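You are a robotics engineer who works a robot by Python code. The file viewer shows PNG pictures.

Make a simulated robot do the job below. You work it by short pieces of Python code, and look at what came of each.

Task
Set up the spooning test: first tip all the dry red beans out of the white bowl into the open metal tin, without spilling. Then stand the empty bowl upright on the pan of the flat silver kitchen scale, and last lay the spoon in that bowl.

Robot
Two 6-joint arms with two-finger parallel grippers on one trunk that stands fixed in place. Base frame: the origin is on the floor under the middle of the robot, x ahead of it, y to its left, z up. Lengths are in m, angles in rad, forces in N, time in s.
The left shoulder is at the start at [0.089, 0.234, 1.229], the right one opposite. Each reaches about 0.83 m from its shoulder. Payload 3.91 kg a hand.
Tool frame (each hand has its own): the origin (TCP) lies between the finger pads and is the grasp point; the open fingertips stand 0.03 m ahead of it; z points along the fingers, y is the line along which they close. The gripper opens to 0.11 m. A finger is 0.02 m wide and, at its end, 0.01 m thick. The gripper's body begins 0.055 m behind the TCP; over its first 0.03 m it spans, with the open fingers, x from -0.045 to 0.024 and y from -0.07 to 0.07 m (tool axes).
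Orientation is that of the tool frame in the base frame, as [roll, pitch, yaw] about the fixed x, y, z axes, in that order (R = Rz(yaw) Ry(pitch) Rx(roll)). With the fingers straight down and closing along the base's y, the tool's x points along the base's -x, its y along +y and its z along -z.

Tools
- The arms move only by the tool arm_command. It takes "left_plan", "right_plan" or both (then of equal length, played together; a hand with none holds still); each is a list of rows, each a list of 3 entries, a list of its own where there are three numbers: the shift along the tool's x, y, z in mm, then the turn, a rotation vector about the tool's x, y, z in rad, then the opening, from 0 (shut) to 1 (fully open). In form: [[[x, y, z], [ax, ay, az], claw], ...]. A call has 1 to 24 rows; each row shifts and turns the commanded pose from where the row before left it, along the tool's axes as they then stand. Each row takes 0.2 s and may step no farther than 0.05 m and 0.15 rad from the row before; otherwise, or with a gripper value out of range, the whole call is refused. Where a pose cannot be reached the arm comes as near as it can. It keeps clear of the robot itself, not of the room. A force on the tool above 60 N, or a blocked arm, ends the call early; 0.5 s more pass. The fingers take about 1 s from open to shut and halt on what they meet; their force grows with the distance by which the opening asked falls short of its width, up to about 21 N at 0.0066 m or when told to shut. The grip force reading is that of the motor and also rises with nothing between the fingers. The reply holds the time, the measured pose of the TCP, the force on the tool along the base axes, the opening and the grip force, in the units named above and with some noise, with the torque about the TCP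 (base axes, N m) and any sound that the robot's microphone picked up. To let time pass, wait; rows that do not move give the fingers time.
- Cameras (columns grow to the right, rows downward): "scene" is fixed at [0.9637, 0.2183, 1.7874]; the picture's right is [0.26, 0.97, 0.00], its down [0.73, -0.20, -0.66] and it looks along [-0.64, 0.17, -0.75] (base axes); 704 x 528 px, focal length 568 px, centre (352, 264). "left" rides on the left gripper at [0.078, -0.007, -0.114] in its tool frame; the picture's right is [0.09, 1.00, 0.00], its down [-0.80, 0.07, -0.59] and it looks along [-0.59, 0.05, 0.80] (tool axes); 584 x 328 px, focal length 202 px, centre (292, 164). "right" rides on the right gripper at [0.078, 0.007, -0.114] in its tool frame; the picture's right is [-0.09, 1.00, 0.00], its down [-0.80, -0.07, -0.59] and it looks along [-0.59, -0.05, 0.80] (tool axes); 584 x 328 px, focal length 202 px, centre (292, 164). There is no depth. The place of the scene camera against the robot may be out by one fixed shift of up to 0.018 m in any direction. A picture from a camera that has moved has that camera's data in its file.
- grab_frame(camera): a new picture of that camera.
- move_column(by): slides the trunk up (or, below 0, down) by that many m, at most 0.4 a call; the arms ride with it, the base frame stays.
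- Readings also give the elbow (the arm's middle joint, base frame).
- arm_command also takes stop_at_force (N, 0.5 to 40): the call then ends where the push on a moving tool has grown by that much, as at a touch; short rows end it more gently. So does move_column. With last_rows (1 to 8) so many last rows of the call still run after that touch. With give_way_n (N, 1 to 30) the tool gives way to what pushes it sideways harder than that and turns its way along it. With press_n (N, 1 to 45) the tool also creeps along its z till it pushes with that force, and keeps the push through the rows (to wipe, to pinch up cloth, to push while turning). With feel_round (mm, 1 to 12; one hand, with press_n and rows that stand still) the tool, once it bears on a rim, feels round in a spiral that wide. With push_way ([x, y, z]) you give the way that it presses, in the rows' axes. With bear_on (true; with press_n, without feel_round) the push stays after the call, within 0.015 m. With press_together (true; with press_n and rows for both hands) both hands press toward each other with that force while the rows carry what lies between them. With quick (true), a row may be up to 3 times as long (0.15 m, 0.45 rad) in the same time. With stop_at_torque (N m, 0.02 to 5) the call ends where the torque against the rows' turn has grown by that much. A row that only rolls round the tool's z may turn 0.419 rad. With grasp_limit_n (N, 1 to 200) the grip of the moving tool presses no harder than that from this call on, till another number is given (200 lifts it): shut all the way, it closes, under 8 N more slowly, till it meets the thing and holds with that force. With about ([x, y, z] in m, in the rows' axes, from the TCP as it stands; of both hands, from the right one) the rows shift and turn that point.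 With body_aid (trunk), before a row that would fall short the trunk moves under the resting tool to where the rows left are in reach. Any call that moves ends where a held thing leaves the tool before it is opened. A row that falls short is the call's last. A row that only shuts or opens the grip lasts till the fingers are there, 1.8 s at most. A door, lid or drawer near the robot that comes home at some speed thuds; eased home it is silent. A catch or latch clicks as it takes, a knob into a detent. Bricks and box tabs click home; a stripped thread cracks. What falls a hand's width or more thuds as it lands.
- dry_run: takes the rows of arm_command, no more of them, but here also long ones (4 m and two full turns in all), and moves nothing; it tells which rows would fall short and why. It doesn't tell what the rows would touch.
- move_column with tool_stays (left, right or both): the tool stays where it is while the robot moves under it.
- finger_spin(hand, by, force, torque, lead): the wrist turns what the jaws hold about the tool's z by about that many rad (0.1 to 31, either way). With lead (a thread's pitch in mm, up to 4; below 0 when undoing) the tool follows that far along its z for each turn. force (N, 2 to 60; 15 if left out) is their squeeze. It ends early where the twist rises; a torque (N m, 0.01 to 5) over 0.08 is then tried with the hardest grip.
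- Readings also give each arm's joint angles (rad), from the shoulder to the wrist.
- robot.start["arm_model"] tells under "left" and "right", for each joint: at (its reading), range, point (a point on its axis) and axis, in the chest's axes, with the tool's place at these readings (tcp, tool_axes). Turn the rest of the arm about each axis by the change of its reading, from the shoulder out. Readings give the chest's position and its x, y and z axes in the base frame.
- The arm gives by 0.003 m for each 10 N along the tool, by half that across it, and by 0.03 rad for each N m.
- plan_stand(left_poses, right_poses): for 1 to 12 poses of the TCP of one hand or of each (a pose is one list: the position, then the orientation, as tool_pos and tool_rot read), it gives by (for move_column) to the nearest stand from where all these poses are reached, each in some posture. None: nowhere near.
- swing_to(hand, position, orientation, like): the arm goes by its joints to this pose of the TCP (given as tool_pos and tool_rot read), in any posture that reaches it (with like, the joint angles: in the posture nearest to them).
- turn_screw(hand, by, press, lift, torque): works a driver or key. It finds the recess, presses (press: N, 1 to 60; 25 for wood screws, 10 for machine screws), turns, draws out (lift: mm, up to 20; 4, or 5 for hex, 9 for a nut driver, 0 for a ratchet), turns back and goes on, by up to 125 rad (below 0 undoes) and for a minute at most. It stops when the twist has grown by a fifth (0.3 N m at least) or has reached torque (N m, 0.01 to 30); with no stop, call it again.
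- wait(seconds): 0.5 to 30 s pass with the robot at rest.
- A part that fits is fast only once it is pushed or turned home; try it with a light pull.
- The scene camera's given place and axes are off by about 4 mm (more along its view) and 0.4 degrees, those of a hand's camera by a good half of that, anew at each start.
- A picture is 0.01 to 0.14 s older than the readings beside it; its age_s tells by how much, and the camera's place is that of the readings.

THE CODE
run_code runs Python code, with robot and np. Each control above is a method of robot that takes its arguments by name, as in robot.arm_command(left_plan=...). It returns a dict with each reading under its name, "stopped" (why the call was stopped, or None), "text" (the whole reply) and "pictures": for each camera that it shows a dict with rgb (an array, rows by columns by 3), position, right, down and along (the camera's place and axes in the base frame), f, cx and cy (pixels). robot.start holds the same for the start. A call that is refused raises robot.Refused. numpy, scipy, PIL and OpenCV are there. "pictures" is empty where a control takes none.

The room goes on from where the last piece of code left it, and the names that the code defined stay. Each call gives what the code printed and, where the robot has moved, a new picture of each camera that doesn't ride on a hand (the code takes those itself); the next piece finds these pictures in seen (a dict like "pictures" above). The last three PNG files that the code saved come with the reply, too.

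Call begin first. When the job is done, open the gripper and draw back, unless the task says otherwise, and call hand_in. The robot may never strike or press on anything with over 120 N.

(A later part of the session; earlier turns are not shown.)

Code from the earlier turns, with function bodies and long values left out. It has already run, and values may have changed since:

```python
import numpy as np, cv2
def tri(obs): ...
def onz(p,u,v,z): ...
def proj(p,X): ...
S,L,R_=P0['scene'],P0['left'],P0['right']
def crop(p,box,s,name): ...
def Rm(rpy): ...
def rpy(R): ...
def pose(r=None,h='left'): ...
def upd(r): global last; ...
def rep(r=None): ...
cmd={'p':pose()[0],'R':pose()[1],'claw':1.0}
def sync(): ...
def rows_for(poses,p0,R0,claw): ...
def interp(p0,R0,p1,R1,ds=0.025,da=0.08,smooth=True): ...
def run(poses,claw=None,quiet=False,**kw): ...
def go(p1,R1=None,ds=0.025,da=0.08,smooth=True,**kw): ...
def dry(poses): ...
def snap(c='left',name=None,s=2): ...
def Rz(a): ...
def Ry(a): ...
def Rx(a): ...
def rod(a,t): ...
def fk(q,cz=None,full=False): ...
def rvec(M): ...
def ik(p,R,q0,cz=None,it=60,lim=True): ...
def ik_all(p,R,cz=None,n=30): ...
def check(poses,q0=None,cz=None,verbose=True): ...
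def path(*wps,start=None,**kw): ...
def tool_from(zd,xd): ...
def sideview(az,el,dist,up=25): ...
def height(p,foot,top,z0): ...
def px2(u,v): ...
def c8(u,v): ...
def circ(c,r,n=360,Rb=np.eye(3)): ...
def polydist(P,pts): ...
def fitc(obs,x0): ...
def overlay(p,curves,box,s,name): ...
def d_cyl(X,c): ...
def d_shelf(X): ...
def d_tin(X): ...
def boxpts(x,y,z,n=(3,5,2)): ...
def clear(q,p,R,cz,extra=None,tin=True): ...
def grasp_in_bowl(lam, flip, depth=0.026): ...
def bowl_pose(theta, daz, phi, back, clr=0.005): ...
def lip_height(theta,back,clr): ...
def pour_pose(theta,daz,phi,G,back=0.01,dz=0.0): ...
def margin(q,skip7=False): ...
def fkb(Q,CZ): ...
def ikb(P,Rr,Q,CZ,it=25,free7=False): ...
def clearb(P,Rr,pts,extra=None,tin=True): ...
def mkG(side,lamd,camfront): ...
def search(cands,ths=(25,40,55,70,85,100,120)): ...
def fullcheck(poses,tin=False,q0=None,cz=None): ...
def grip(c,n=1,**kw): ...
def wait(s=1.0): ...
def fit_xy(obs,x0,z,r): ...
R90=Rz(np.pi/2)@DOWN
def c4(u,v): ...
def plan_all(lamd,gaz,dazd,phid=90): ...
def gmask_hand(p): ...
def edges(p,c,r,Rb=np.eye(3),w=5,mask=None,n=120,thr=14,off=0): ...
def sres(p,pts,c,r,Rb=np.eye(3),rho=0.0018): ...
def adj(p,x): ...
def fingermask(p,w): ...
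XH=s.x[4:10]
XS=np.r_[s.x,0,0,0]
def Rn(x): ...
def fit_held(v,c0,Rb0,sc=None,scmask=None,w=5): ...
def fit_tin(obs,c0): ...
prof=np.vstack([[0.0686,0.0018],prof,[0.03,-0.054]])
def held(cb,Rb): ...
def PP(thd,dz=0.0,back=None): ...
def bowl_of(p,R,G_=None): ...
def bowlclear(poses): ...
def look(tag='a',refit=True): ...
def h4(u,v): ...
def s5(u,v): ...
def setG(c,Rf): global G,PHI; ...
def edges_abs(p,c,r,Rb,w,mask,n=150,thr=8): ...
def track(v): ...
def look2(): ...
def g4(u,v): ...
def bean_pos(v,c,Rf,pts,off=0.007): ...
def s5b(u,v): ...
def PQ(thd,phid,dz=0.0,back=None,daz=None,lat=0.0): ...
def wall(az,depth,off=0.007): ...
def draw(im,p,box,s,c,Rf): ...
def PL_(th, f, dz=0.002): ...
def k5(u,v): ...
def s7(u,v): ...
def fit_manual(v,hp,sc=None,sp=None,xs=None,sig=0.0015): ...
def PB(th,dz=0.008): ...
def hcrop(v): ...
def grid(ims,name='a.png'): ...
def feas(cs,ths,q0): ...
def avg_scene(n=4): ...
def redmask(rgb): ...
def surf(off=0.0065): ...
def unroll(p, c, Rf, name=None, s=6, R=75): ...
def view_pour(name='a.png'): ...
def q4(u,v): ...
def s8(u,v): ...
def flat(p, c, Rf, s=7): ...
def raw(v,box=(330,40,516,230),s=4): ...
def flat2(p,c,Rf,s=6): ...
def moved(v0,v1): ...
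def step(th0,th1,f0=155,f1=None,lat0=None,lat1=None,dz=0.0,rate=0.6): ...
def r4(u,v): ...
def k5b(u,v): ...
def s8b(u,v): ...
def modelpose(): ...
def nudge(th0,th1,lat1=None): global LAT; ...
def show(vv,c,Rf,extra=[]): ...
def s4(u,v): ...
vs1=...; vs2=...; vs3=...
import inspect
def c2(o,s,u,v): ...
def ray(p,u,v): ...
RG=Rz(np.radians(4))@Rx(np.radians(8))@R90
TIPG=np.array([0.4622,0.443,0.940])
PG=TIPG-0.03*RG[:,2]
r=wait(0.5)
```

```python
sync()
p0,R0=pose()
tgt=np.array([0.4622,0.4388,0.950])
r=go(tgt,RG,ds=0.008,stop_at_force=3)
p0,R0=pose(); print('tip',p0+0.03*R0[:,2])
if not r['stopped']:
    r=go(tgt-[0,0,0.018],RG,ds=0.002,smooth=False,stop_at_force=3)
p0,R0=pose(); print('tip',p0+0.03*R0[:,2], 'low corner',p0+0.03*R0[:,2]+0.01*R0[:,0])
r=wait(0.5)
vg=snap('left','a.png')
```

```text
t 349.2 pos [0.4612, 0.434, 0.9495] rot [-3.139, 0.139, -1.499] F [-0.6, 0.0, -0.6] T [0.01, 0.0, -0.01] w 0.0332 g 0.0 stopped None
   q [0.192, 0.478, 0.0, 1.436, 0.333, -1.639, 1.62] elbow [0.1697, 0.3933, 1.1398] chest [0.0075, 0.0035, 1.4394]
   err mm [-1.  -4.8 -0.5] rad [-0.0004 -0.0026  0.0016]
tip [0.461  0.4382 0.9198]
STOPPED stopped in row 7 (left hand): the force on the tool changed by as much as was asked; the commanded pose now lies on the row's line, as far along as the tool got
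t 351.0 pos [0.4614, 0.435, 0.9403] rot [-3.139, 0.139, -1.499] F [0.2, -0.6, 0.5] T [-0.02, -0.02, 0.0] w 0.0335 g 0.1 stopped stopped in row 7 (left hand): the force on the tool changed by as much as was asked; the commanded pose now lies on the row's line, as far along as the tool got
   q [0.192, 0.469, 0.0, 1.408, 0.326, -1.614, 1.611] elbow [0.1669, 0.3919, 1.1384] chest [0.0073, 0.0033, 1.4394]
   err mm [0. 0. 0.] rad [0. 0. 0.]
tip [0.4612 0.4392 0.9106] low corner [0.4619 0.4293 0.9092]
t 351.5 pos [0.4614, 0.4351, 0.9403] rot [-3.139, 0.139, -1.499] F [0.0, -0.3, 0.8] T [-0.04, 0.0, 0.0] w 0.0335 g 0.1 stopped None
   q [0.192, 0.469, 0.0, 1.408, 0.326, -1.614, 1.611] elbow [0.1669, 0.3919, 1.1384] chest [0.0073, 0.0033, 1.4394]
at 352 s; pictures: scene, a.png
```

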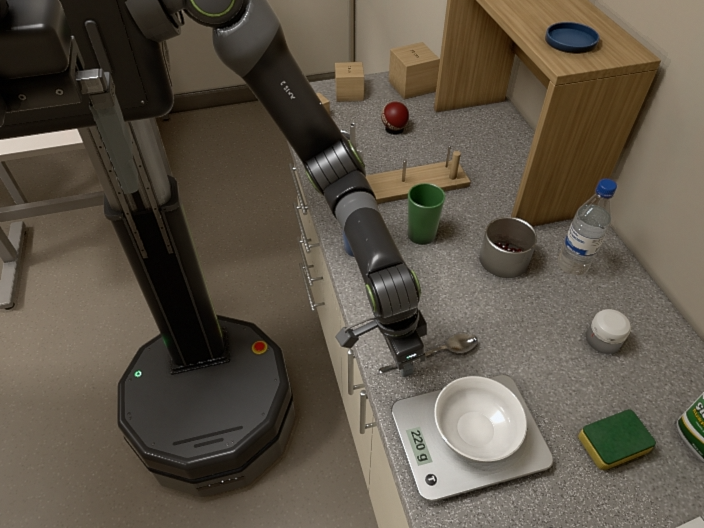

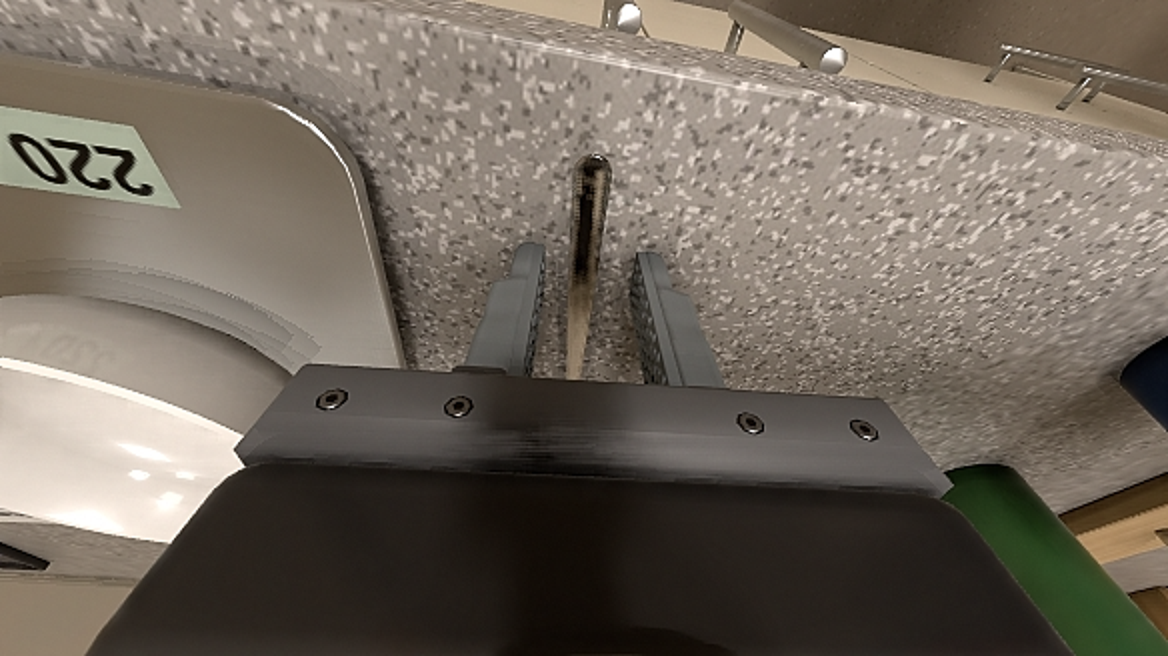

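```python
r=go(cmd['p']+[0.0008,0.0,0.0003],cmd['R'],ds=0.002,smooth=False)
r=grip(0.16)
r=grip(0.07)
r=grip(0.0)
r=wait(0.5)
vg2=snap('left','a.png')
pg,Rg=pose()
r=go(cmd['p']+[0,0,0.012],cmd['R'],ds=0.003)
r=wait(1.0)
print(r['left_mean force'])
vg3=snap('left','b.png')
s=snap('scene'); crop(s,(340,290,520,425),6,'c.png')
```

```text
t 351.9 pos [0.4627, 0.4352, 0.9411] rot [-3.139, 0.139, -1.499] F [0.5, 0.2, 0.2] T [-0.03, 0.03, -0.03] w 0.0338 g 0.3 stopped None
   q [0.194, 0.469, 0.0, 1.407, 0.325, -1.613, 1.611] elbow [0.1702, 0.393, 1.1387] chest [0.0072, 0.0033, 1.4394]
   err mm [0.5 0.2 0.5] rad [0. 0. 0.]
t 352.7 pos [0.4624, 0.4335, 0.9402] rot [-3.141, 0.139, -1.499] F [0.4, 0.4, 0.0] T [0.02, -0.02, -0.02] w 0.0175 g 0.0 stopped None
   q [0.197, 0.468, 0.0, 1.405, 0.323, -1.616, 1.611] elbow [0.1692, 0.3888, 1.14] chest [0.0073, 0.0035, 1.4394]
t 353.6 pos [0.4624, 0.4337, 0.9402] rot [3.141, 0.135, -1.5] F [-0.5, 0.3, 1.4] T [0.04, -0.02, 0.0] w 0.0109 g 10.4 stopped None
   q [0.197, 0.469, 0.0, 1.403, 0.328, -1.616, 1.609] elbow [0.1692, 0.3888, 1.14] chest [0.0073, 0.0033, 1.4394]
t 354.0 pos [0.4633, 0.4359, 0.9406] rot [-3.136, 0.135, -1.499] F [-0.4, 0.0, 0.8] T [0.01, -0.01, -0.01] w 0.0105 g 18.5 stopped None
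   q [0.192, 0.471, 0.0, 1.408, 0.333, -1.609, 1.611] elbow [0.1678, 0.3933, 1.1362] chest [0.0074, 0.0034, 1.4394]
t 354.5 pos [0.4632, 0.436, 0.9406] rot [-3.136, 0.135, -1.499] F [-0.2, -0.2, 0.5] T [0.04, -0.03, 0.02] w 0.0105 g 19.6 stopped None
   q [0.192, 0.471, 0.0, 1.408, 0.333, -1.609, 1.611] elbow [0.1681, 0.3906, 1.1367] chest [0.0073, 0.0034, 1.4394]
t 356.3 pos [0.464, 0.4353, 0.9522] rot [-3.136, 0.134, -1.499] F [0.3, 0.5, -0.5] T [-0.02, 0.03, -0.01] w 0.0105 g 19.0 stopped None
   q [0.194, 0.485, 0.0, 1.44, 0.349, -1.641, 1.62] elbow [0.1675, 0.3959, 1.1388] chest [0.0074, 0.0037, 1.4394]
   err mm [ 1.8  0.3 -0.4] rad [-0.0048 -0.0033 -0.0004]
t 357.3 pos [0.4638, 0.4354, 0.9521] rot [-3.136, 0.134, -1.499] F [-0.1, 0.5, 0.5] T [0.0, 0.03, 0.01] w 0.0105 g 19.0 stopped None
   q [0.194, 0.485, 0.0, 1.44, 0.347, -1.641, 1.62] elbow [0.1691, 0.3955, 1.1376] chest [0.0074, 0.0036, 1.4394]
[0.13, 0.19, -0.02]
at 357 s; pictures: scene, a.png, b.png, c.png
```

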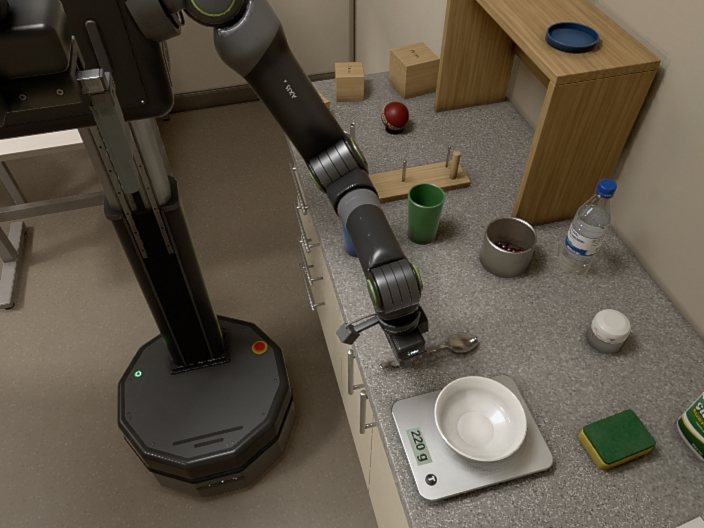

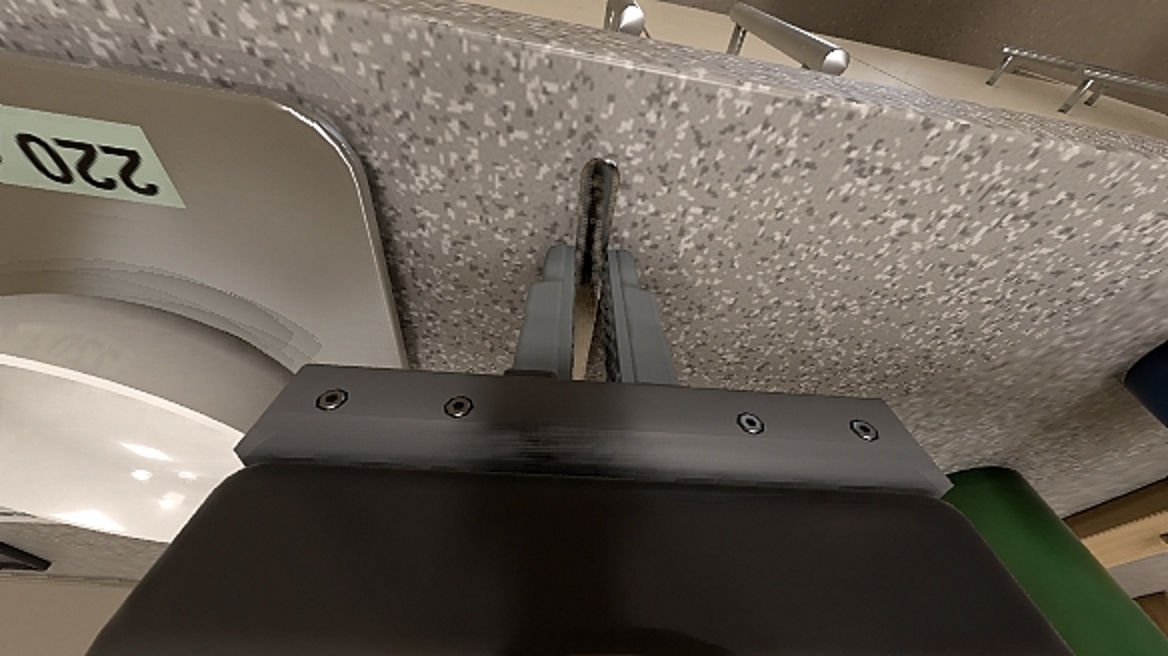

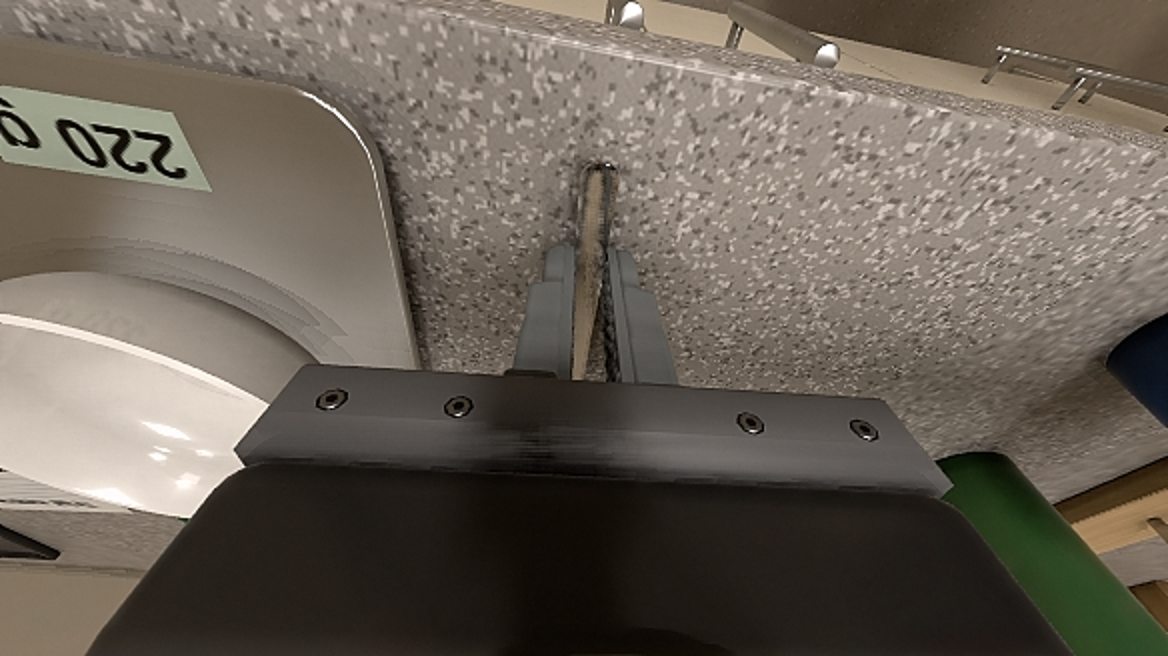

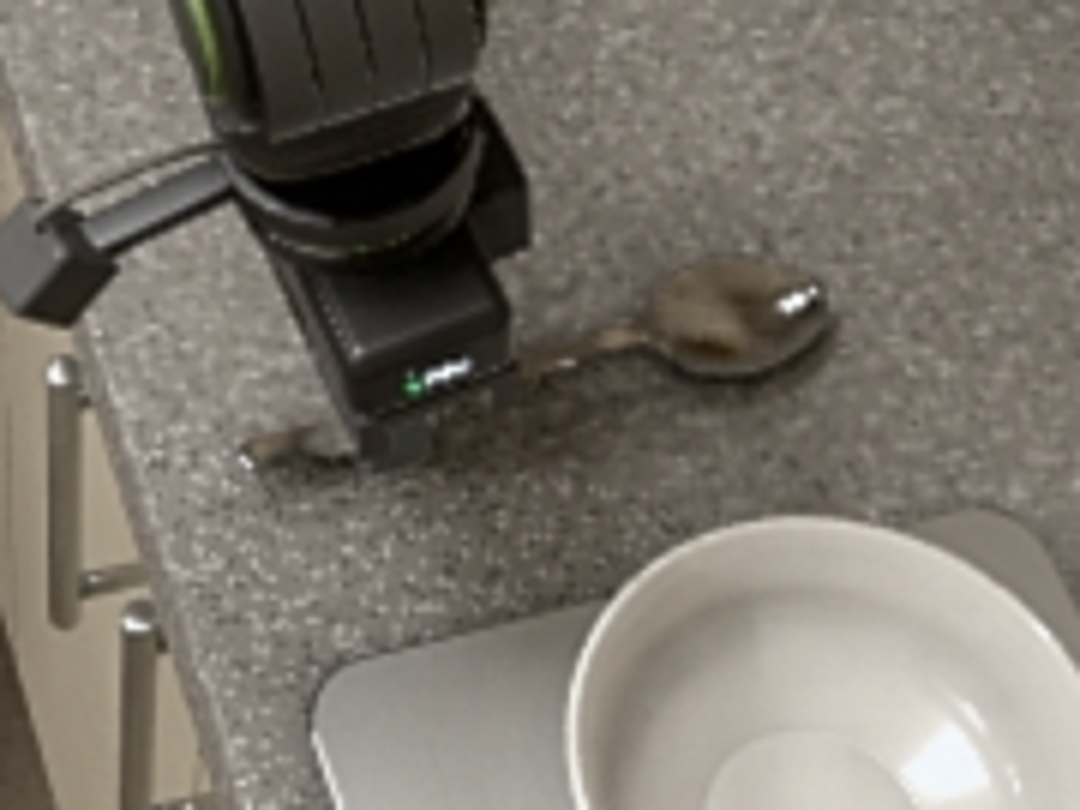

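```python
from PIL import Image
sn=avg_scene(6)
def cr(p,box,s):
    im=Image.fromarray(np.clip(p['rgb'],0,255).astype(np.uint8)).crop(box); return im.resize((im.width*s,im.height*s),Image.BICUBIC)
box=(370,320,490,385)
a=cr(S,box,9); b=cr(sn,box,9)
im=Image.new('RGB',(a.width,a.height*2)); im.paste(a,(0,0)); im.paste(b,(0,a.height)); im.save('a.png')
print(proj(sn,np.array([0.452,0.59,0.919])),proj(sn,np.array([0.452,0.59,0.931])))
```

```text
[474.8088 334.5883] [475.8798 330.8516]
at 357 s; pictures: a.png
```

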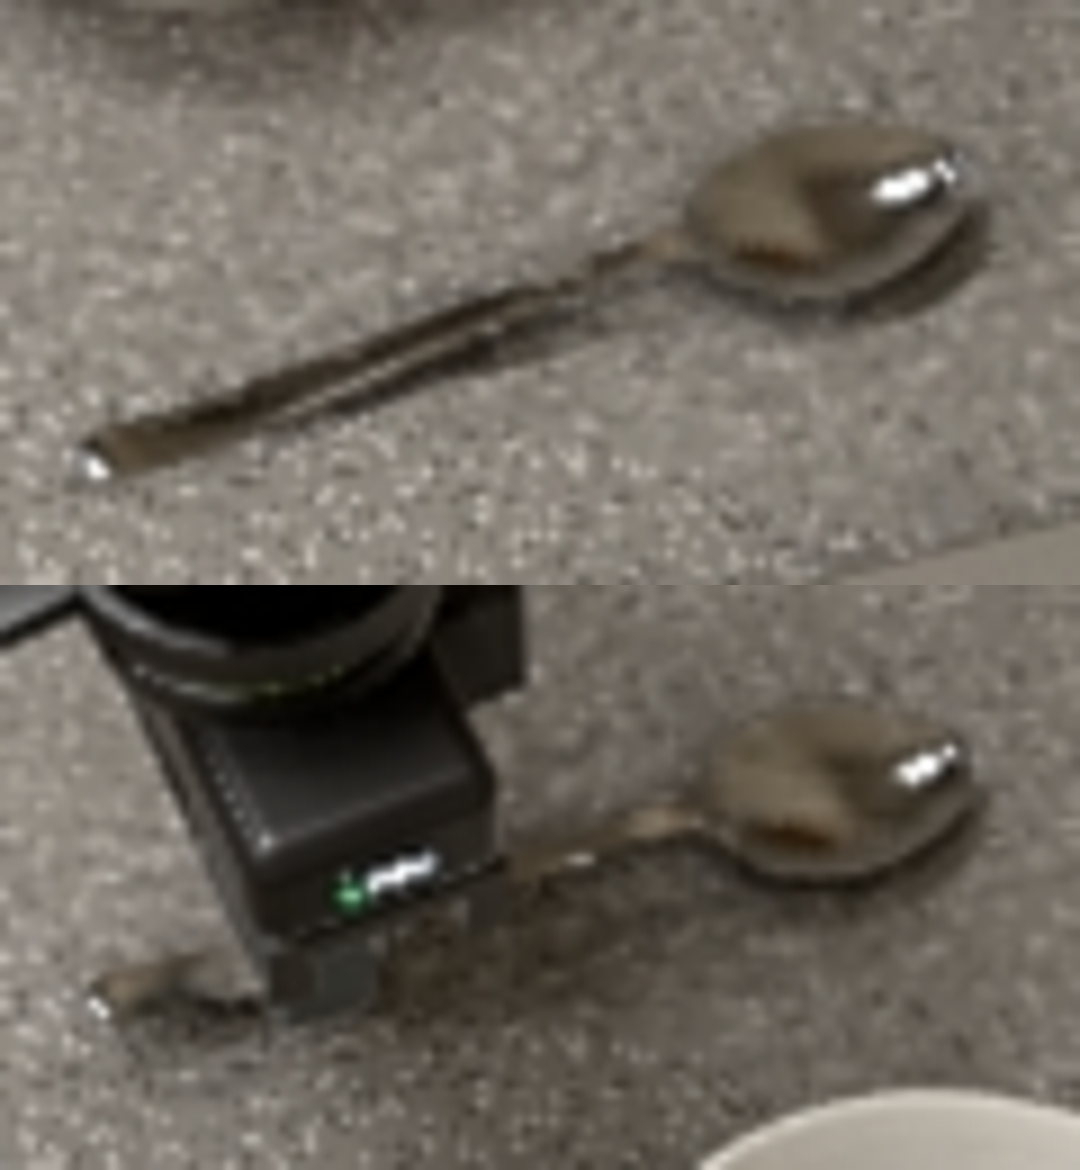

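```python
r=go(cmd['p']-[0,0,0.0115],cmd['R'],ds=0.002,smooth=False,stop_at_force=3)
r=grip(0.13)
r=grip(0.3)
r=go(cmd['p']+[0,0,0.025],cmd['R'],ds=0.008)
vg4=snap('left','a.png')
RG=Rz(np.radians(4))@Rx(np.radians(15))@R90
TIPG=np.array([0.4592,0.498,0.945])
PG=TIPG-0.03*RG[:,2]
r=go(PG,RG,ds=0.015)
r=wait(0.5)
vg5=snap('left','b.png')
```

```text
t 358.9 pos [0.4635, 0.4365, 0.9425] rot [-3.136, 0.135, -1.499] F [0.5, -0.3, 0.2] T [0.02, 0.01, 0.0] w 0.0105 g 19.2 stopped None
   q [0.197, 0.471, 0.0, 1.405, 0.333, -1.609, 1.611] elbow [0.1702, 0.3883, 1.1375] chest [0.0073, 0.0035, 1.4394]
   err mm [1.3 1.5 1.4] rad [-0.0038 -0.0033 -0.0004]
t 359.6 pos [0.4634, 0.4368, 0.9421] rot [-3.138, 0.134, -1.499] F [0.2, 0.7, 0.4] T [0.0, 0.03, 0.0] w 0.0147 g 0.1 stopped None
   q [0.197, 0.471, 0.0, 1.403, 0.335, -1.609, 1.611] elbow [0.1701, 0.3905, 1.1382] chest [0.0074, 0.0036, 1.4394]
t 360.4 pos [0.4633, 0.437, 0.942] rot [-3.138, 0.137, -1.498] F [0.6, 0.5, 0.2] T [0.0, 0.03, -0.03] w 0.0322 g 0.1 stopped None
   q [0.195, 0.469, 0.0, 1.405, 0.325, -1.609, 1.611] elbow [0.1675, 0.3902, 1.138] chest [0.0074, 0.0036, 1.4394]
t 362.2 pos [0.4632, 0.435, 0.9664] rot [-3.136, 0.139, -1.496] F [0.1, -0.5, -0.5] T [0.01, -0.02, -0.01] w 0.0322 g 0.0 stopped None
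   q [0.195, 0.497, 0.0, 1.484, 0.354, -1.682, 1.634] elbow [0.1708, 0.397, 1.1427] chest [0.0073, 0.0036, 1.4394]
   err mm [1.  0.  0.3] rad [ 0.0002 -0.003   0.0026]
t 363.9 pos [0.4606, 0.4926, 0.9735] rot [3.141, 0.258, -1.499] F [-0.1, 0.6, -0.5] T [-0.01, 0.01, 0.01] w 0.0322 g 0.2 stopped None
   q [0.201, 0.571, 0.0, 1.428, 0.305, -1.648, 1.595] elbow [0.1706, 0.4197, 1.1571] chest [0.0075, 0.0039, 1.4394]
   err mm [ 0.8584  2.3457 -0.4778] rad [-0.0038  0.0003  0.0021]
t 364.4 pos [0.4606, 0.4922, 0.9735] rot [-3.14, 0.258, -1.499] F [0.5, -0.5, -0.4] T [-0.02, -0.03, 0.0] w 0.0322 g 0.1 stopped None
   q [0.201, 0.571, 0.0, 1.428, 0.304, -1.648, 1.595] elbow [0.1711, 0.4228, 1.1553] chest [0.0074, 0.0037, 1.4394]
at 364 s; pictures: scene, a.png, b.png
```

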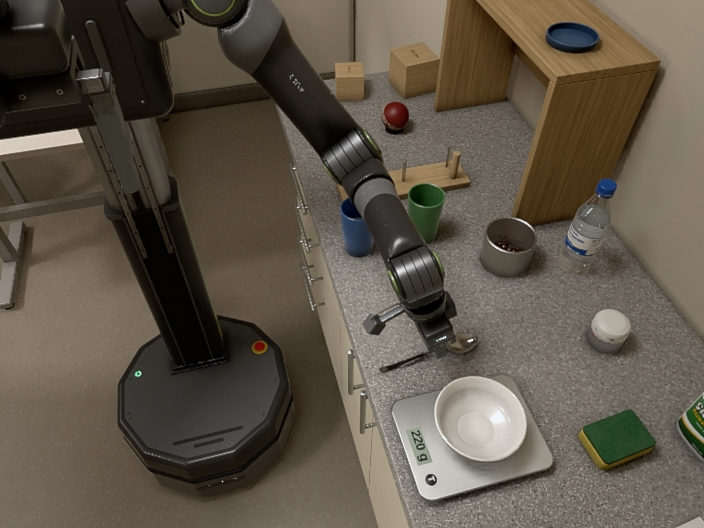

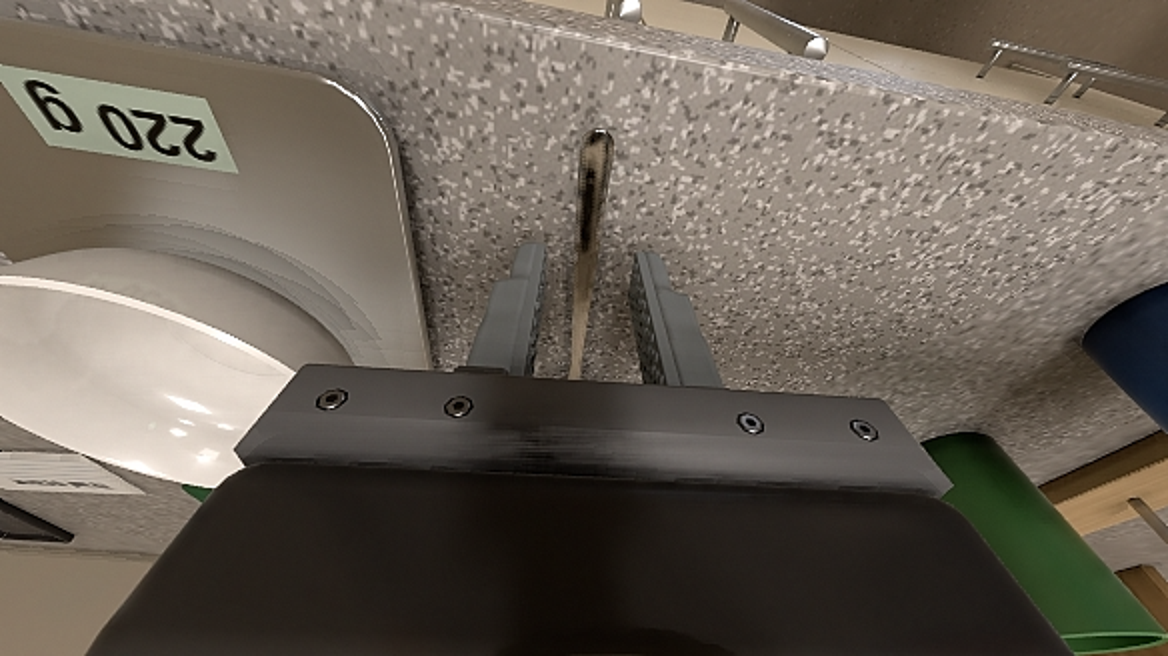

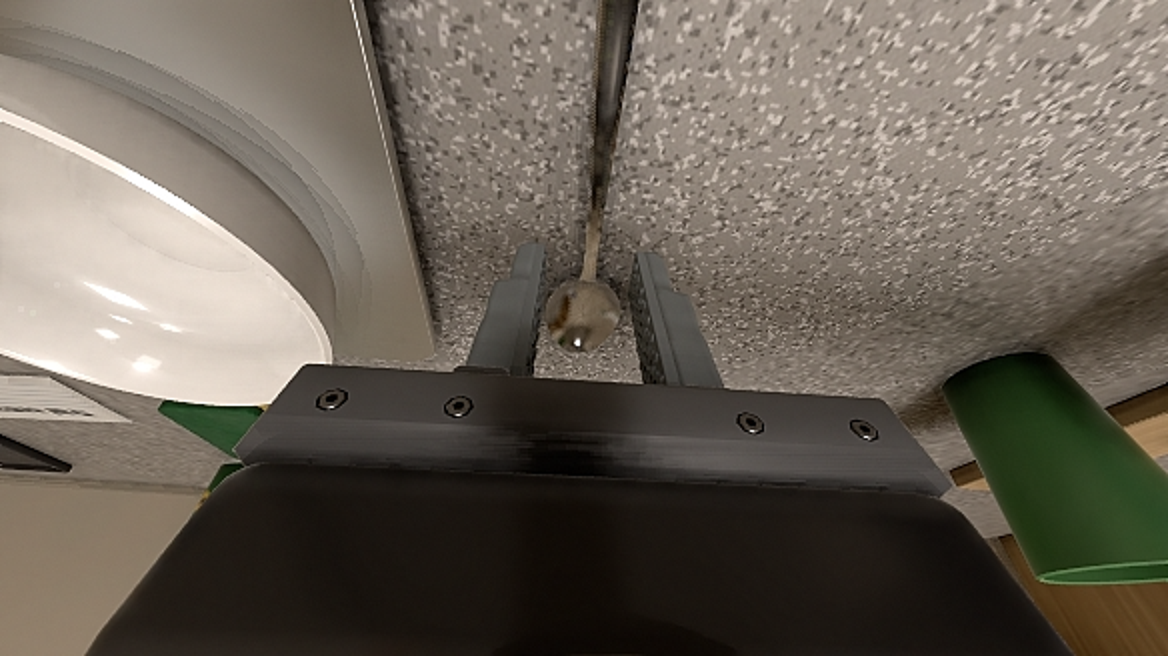

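```python
r=go(cmd['p']+[-0.0015,-0.002,-0.0305],cmd['R'],ds=0.005,stop_at_force=3)
p0,R0=pose(); print('tip',p0+0.03*R0[:,2], 'low corner',p0+0.03*R0[:,2]+0.01*R0[:,0])
vg6=snap('left','a.png')
if not r['stopped']:
    r=grip(0.12)
    r=grip(0.0)
    r=wait(0.5)
    pg,Rg=pose()
    vg7=snap('left','a.png')
    r=go(cmd['p']+[0,0,0.015],cmd['R'],ds=0.003)
    r=wait(1.0)
    vg8=snap('left','b.png')
    sn=avg_scene(4)
    a=cr(S,box,9); b=cr(sn,box,9)
    im=Image.new('RGB',(a.width,a.height*2)); im.paste(a,(0,0)); im.paste(b,(0,a.height)); im.save('c.png')
```

```text
t 367.1 pos [0.4591, 0.488, 0.9437] rot [-3.14, 0.258, -1.499] F [0.2, 1.2, 0.1] T [0.0, 0.03, 0.03] w 0.0322 g 0.2 stopped None
   q [0.195, 0.529, 0.0, 1.351, 0.264, -1.567, 1.581] elbow [0.1687, 0.4081, 1.1471] chest [0.0073, 0.0037, 1.4394]
   err mm [ 0.8584 -0.2543  0.2222] rad [-0.0037 -0.0018  0.0016]
tip [0.4586 0.4956 0.9147] low corner [0.4593 0.486  0.9121]
t 367.8 pos [0.4591, 0.4884, 0.9434] rot [-3.141, 0.256, -1.498] F [-0.1, -1.0, 0.5] T [0.02, -0.03, 0.0] w 0.0139 g 0.1 stopped None
   q [0.195, 0.531, 0.0, 1.349, 0.265, -1.566, 1.58] elbow [0.1687, 0.4081, 1.1471] chest [0.0074, 0.0037, 1.4394]
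t 369.0 pos [0.4599, 0.4877, 0.9432] rot [-3.141, 0.256, -1.498] F [-0.1, -0.7, -1.7] T [-0.01, 0.03, -0.03] w 0.0063 g 21.2 stopped None
   q [0.197, 0.529, 0.0, 1.347, 0.265, -1.567, 1.58] elbow [0.1703, 0.4086, 1.148] chest [0.0074, 0.0037, 1.4394]
t 369.5 pos [0.4599, 0.4877, 0.9432] rot [-3.141, 0.256, -1.498] F [0.8, 0.0, -0.2] T [-0.01, 0.02, -0.04] w 0.0063 g 21.4 stopped None
   q [0.197, 0.529, 0.0, 1.347, 0.265, -1.567, 1.58] elbow [0.1703, 0.4086, 1.148] chest [0.0074, 0.0037, 1.4394]
t 371.7 pos [0.4586, 0.4878, 0.9568] rot [-3.141, 0.254, -1.498] F [0.2, -0.9, -0.8] T [0.01, 0.02, 0.01] w 0.0063 g 20.7 stopped None
   q [0.194, 0.548, 0.0, 1.393, 0.284, -1.609, 1.588] elbow [0.1696, 0.4166, 1.1508] chest [0.0074, 0.0038, 1.4394]
   err mm [ 0.3584 -0.4543 -1.6778] rad [-0.0077 -0.0011  0.0028]
t 372.7 pos [0.4584, 0.4879, 0.9567] rot [-3.141, 0.256, -1.498] F [-0.7, 0.0, -0.6] T [0.0, 0.0, 0.0] w 0.0063 g 20.9 stopped None
   q [0.194, 0.548, 0.0, 1.393, 0.284, -1.609, 1.588] elbow [0.1662, 0.4132, 1.1494] chest [0.0074, 0.0038, 1.4394]
at 373 s; pictures: scene, a.png, b.png, c.png
```

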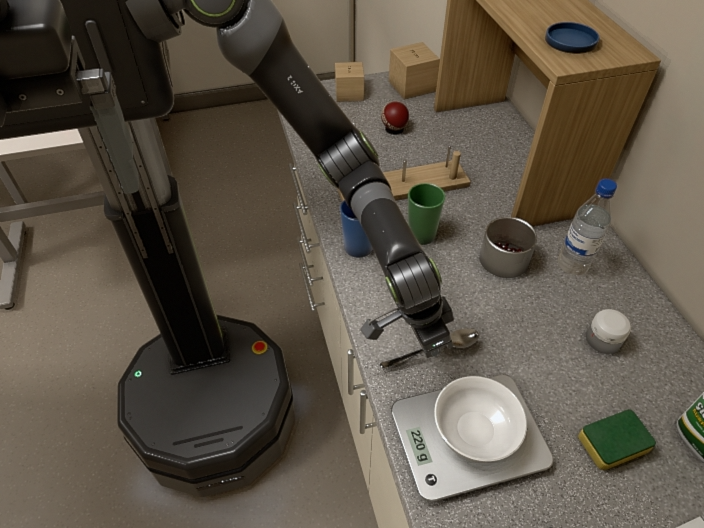

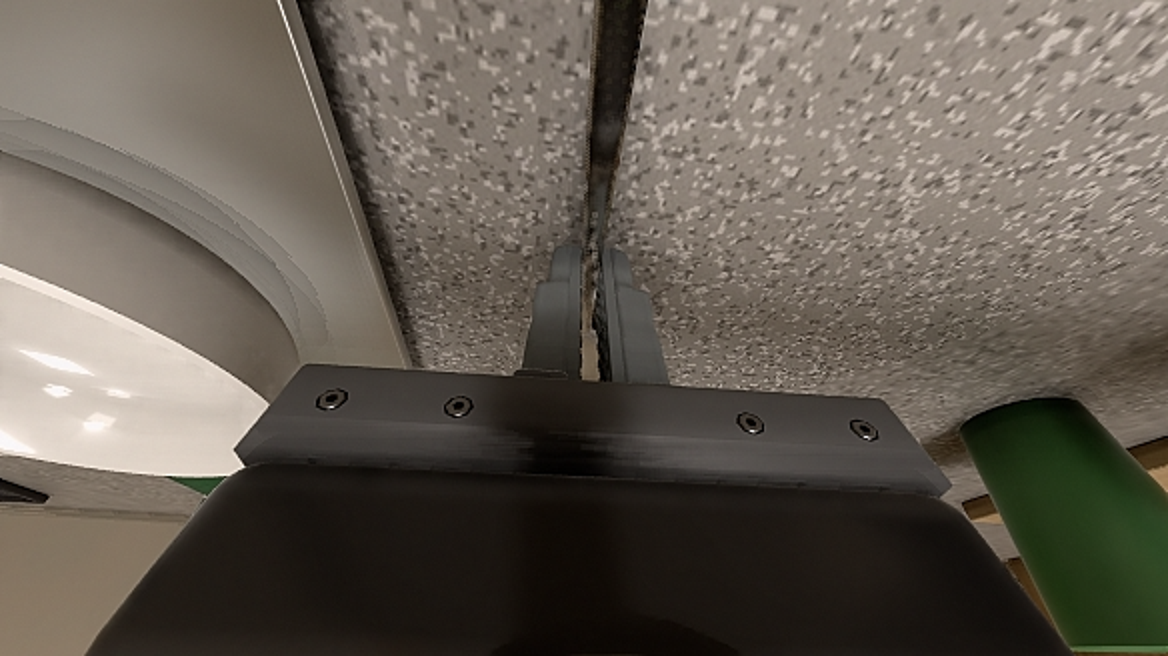

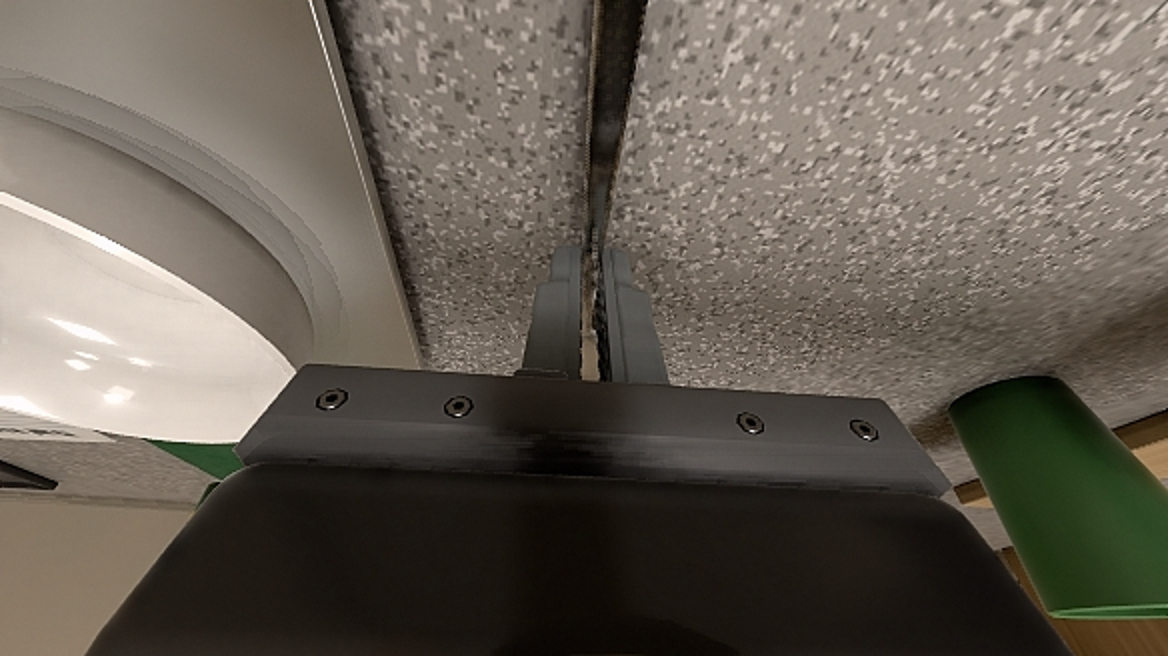

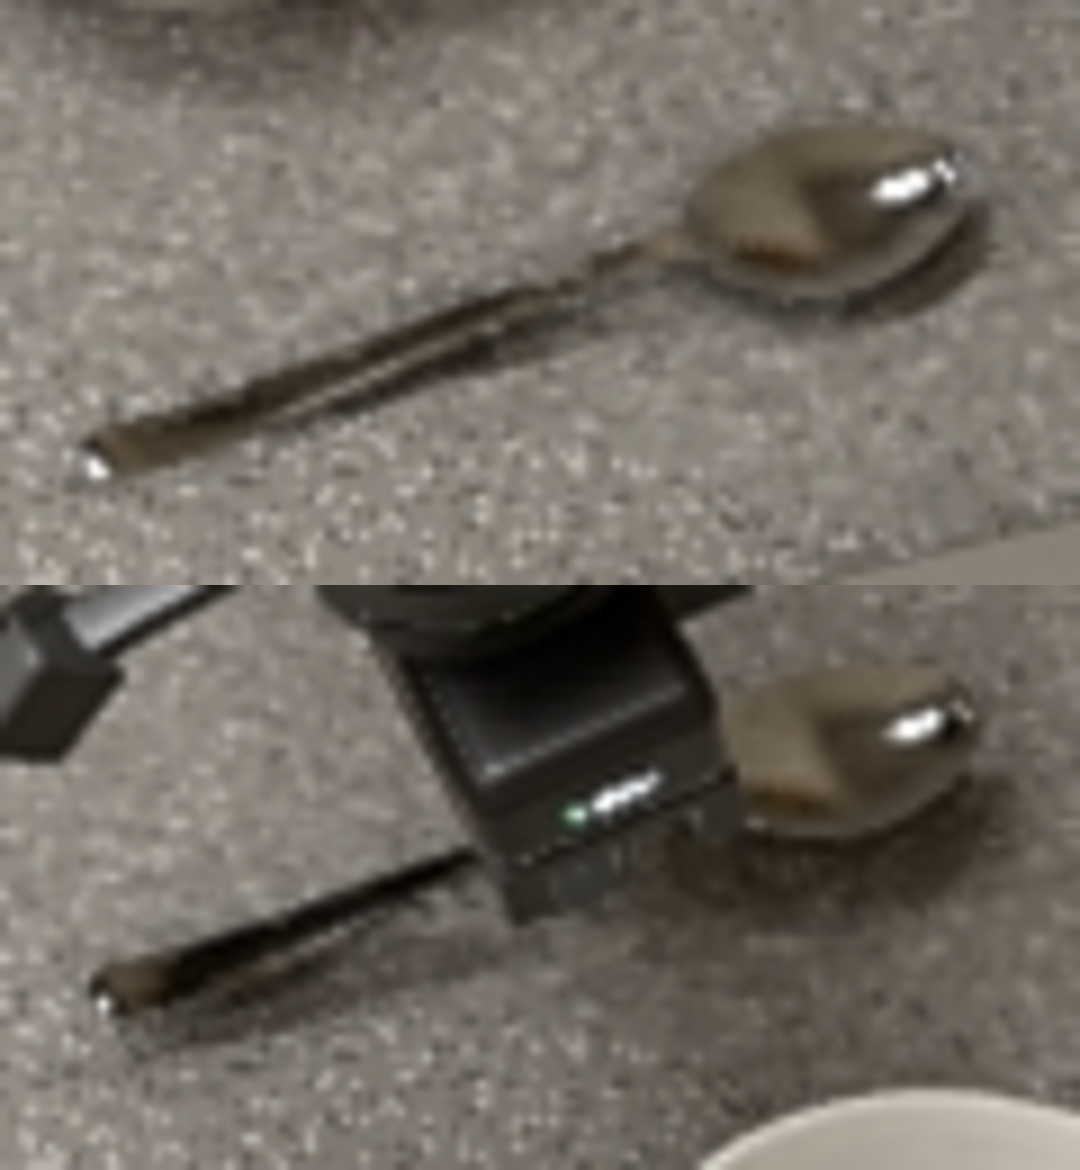

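```python
ys=np.array([0.394,0.42,0.44,0.454,0.468,0.482,0.496,0.51,0.526]); zs=np.array([0.909,0.9105,0.9125,0.9145,0.917,0.9195,0.922,0.924,0.924])
hy=np.linspace(0.394,0.526,67); hz=np.interp(hy,ys,zs)
H=np.c_[np.zeros_like(hy),hy,hz]
hp=[]
for a in np.linspace(0,2*np.pi,36,endpoint=False):
    for rr in (1,0.95,0.85,0.7,0.5,0.25,0):
        x=0.019*rr*np.sin(a); y=0.558+0.032*rr*np.cos(a)
        hp.append([x,y,0.926-(y-0.526)*0.11-0.0130*(1-rr**2)])
HD=np.array(hp); print('head low',HD[:,2].min())
# to world at grasp
def toW(P): 
    return np.c_[0.4935-0.0696*P[:,1]+P[:,0]+0.001,P[:,1],P[:,2]]
HT=(toW(H)-pg)@Rg; HDT=(toW(HD)-pg)@Rg    # in tool frame
BCEN=np.array([0.621,0.510,0.982])
ir=np.array([0,0.028,0.034,0.044,0.050,0.0555,0.059,0.0615,0.0637,0.0668,0.0686,0.0704,0.0705,1]); iz=np.array([-0.049,-0.049,-0.0478,-0.043,-0.0385,-0.0335,-0.027,-0.0195,-0.0112,0,0.0018,0,-0.06,-0.06])
def gap(P):
    r_=np.hypot(P[:,0]-BCEN[0],P[:,1]-BCEN[1]); return P[:,2]-BCEN[2]-np.interp(r_,ir,iz)
def layR(yaw,pitch): return Rz(np.radians(yaw))@Rx(np.radians(-pitch))@Rz(np.radians(-4))@Rg
tipT=HDT[0]
def lay(yaw,pitch,rt):
    R=layR(yaw,pitch); d=Rz(np.radians(yaw))@np.array([0,1,0.])
    p=BCEN+d*rt-R@tipT
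    p[2]-=gap(p+HDT@R.T).min()
    return p,R,gap(p+HT@R.T).min()
for rt in (0.03,0.035,0.04,0.045,0.05):
    for pitch in np.arange(8,35,0.25):
        p,R,g=lay(-30,pitch,rt)
        if g>0: break
    Pw=p+HT@R.T; r_=np.hypot(Pw[:,0]-BCEN[0],Pw[:,1]-BCEN[1]); i=np.argmin(abs(r_[:60]-0.0686))
    f=[p+R@np.array([sx*0.01,sy*0.02,0.03]) for sx in(-1,1) for sy in(-1,1)]
    com=p+R@HT[np.argmin(abs(hy-0.5))]
    print(rt,'pitch',pitch,'p',p,'rim contact y',hy[i].round(3),'finger r',np.round([np.hypot(*(q[:2]-BCEN[:2])) for q in f],3),'fz',np.round([q[2]-BCEN[2] for q in f],3),'com z',com[2].round(4))
```

```text
head low 0.9094125000000001
0.03 pitch 27.0 p [0.5952 0.4668 1.0017] rim contact y 0.48 finger r [0.051 0.051 0.069 0.07 ] fz [-0.012 -0.012 -0.007 -0.007] com z 0.9778
0.035 pitch 25.75 p [0.597  0.4698 1.001 ] rim contact y 0.476 finger r [0.047 0.048 0.065 0.066] fz [-0.012 -0.012 -0.008 -0.008] com z 0.9771
0.04 pitch 24.0 p [0.5985 0.4724 1.0009] rim contact y 0.472 finger r [0.043 0.044 0.062 0.062] fz [-0.012 -0.012 -0.009 -0.009] com z 0.9771
0.045 pitch 21.75 p [0.5998 0.4746 1.0002] rim contact y 0.468 finger r [0.04  0.041 0.058 0.059] fz [-0.013 -0.013 -0.01  -0.01 ] com z 0.9765
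0.05 pitch 19.75 p [0.6013 0.4772 1.001 ] rim contact y 0.466 finger r [0.036 0.037 0.054 0.055] fz [-0.012 -0.012 -0.01  -0.01 ] com z 0.9774
at 373 s; pictures: none, as the robot has not moved
```

```python
for yaw in (-30,-60,-80):
    p,R,g=lay(yaw,21.5,0.046)
    up=cmd['p']+[0,0,0.115]
    W=[(up,cmd['R']),(p+[0,0,0.07],R),(p,R),(p-[0,0,0.01],R)]
    print(yaw,p,g); dry(W)
    try:
        e,m,qs=check(path(*W)); print(e,m,np.round(qs[-1],2))
    except Exception as ex: print('chk',ex)
```

```text
-30 [0.6002 0.4753 1.0006] -0.0002061948174543924
every row is in reach
check: err 0.0000 margin 0.11 elbow z min 1.154 jump 0.11 end q [ 0.87  0.55  0.    0.3   0.53 -1.38  0.64]
8.863642822280884e-06 0.10573312995908335 [ 0.87  0.55  0.    0.3   0.53 -1.38  0.64]
-60 [0.5856 0.4904 1.0006] -0.00020619481745444792
every row is in reach
check: err 0.0000 margin 0.11 elbow z min 1.154 jump 0.09 end q [ 0.83  0.56  0.    0.37  0.49 -1.44  0.14]
4.614746350097278e-06 0.10573312995908335 [ 0.83  0.56  0.    0.37  0.49 -1.44  0.14]
-80 [0.581  0.5036 1.0006] -0.00020619481745443404
every row is in reach
check: err 0.0000 margin 0.11 elbow z min 1.154 jump 0.10 end q [ 0.84  0.57  0.    0.34  0.45 -1.42 -0.22]
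4.321481122943614e-06 0.10573312995908335 [ 0.84  0.57  0.    0.34  0.45 -1.42 -0.22]
at 373 s; pictures: scene
```

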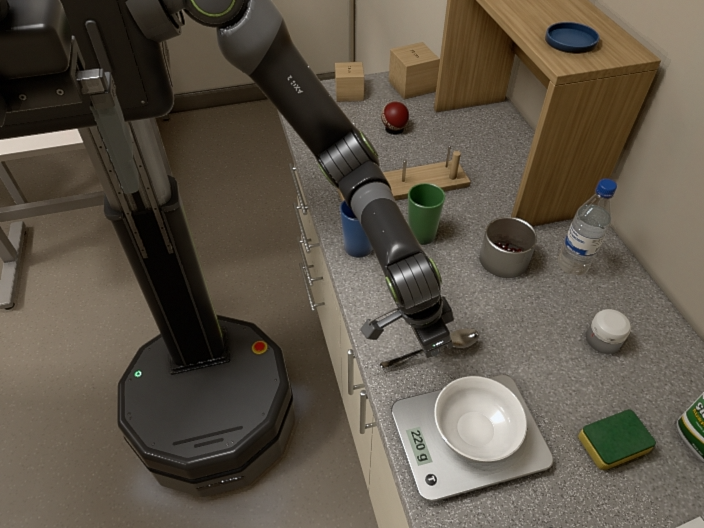

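```python
PL,RL,g=lay(-60,21.5,0.046)
r=go(cmd['p']+[0,0,0.12],cmd['R'],ds=0.018)
if not r['stopped']:
    r=go(PL+[0,0,0.075],RL,ds=0.015,da=0.07)
r=wait(0.5)
vh=snap('left')
p0,R0=pose()
overlay(adj(vh,XH),[circ(BCEN,0.0686),p0+HT@R0.T,(p0+HDT@R0.T)[::7]],(0,0,584,328),2,'a.png')
sn=avg_scene(4)
overlay(adj(sn,XS),[circ(BCEN,0.0686),p0+HT@R0.T,(p0+HDT@R0.T)[::7]],(380,320,580,500),5,'b.png')
crop(sn,(380,320,580,500),5,'c.png')
```

```text
t 375.2 pos [0.4581, 0.4909, 1.0787] rot [3.141, 0.256, -1.498] F [-0.1, 1.1, 0.4] T [-0.03, 0.01, -0.05] w 0.0063 g 20.9 stopped None
   q [0.237, 0.724, 0.0, 1.681, 0.482, -1.92, 1.691] elbow [0.1774, 0.4654, 1.1914] chest [0.0074, 0.004, 1.4394]
   err mm [-0.1416  2.6457  0.2222] rad [-0.0058  0.0002  0.0031]
t 380.5 pos [0.5858, 0.4929, 1.0741] rot [-3.14, -0.119, -2.613] F [-0.4, -1.0, -0.5] T [0.02, 0.03, 0.0] w 0.0063 g 21.2 stopped None
   q [0.719, 0.648, 0.0, 0.852, 0.572, -1.778, 0.293] elbow [0.3195, 0.4232, 1.2557] chest [0.0084, 0.0041, 1.4383]
   err mm [ 0.2053  2.547  -1.5203] rad [-0.0017 -0.0013  0.0023]
t 381.0 pos [0.5857, 0.4931, 1.074] rot [-3.14, -0.119, -2.613] F [0.1, -0.6, -0.2] T [-0.01, 0.06, 0.0] w 0.0063 g 20.8 stopped None
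   q [0.719, 0.648, 0.0, 0.852, 0.572, -1.778, 0.293] elbow [0.3195, 0.4232, 1.2557] chest [0.0083, 0.0041, 1.4383]
at 381 s; pictures: scene, a.png, b.png, c.png
```

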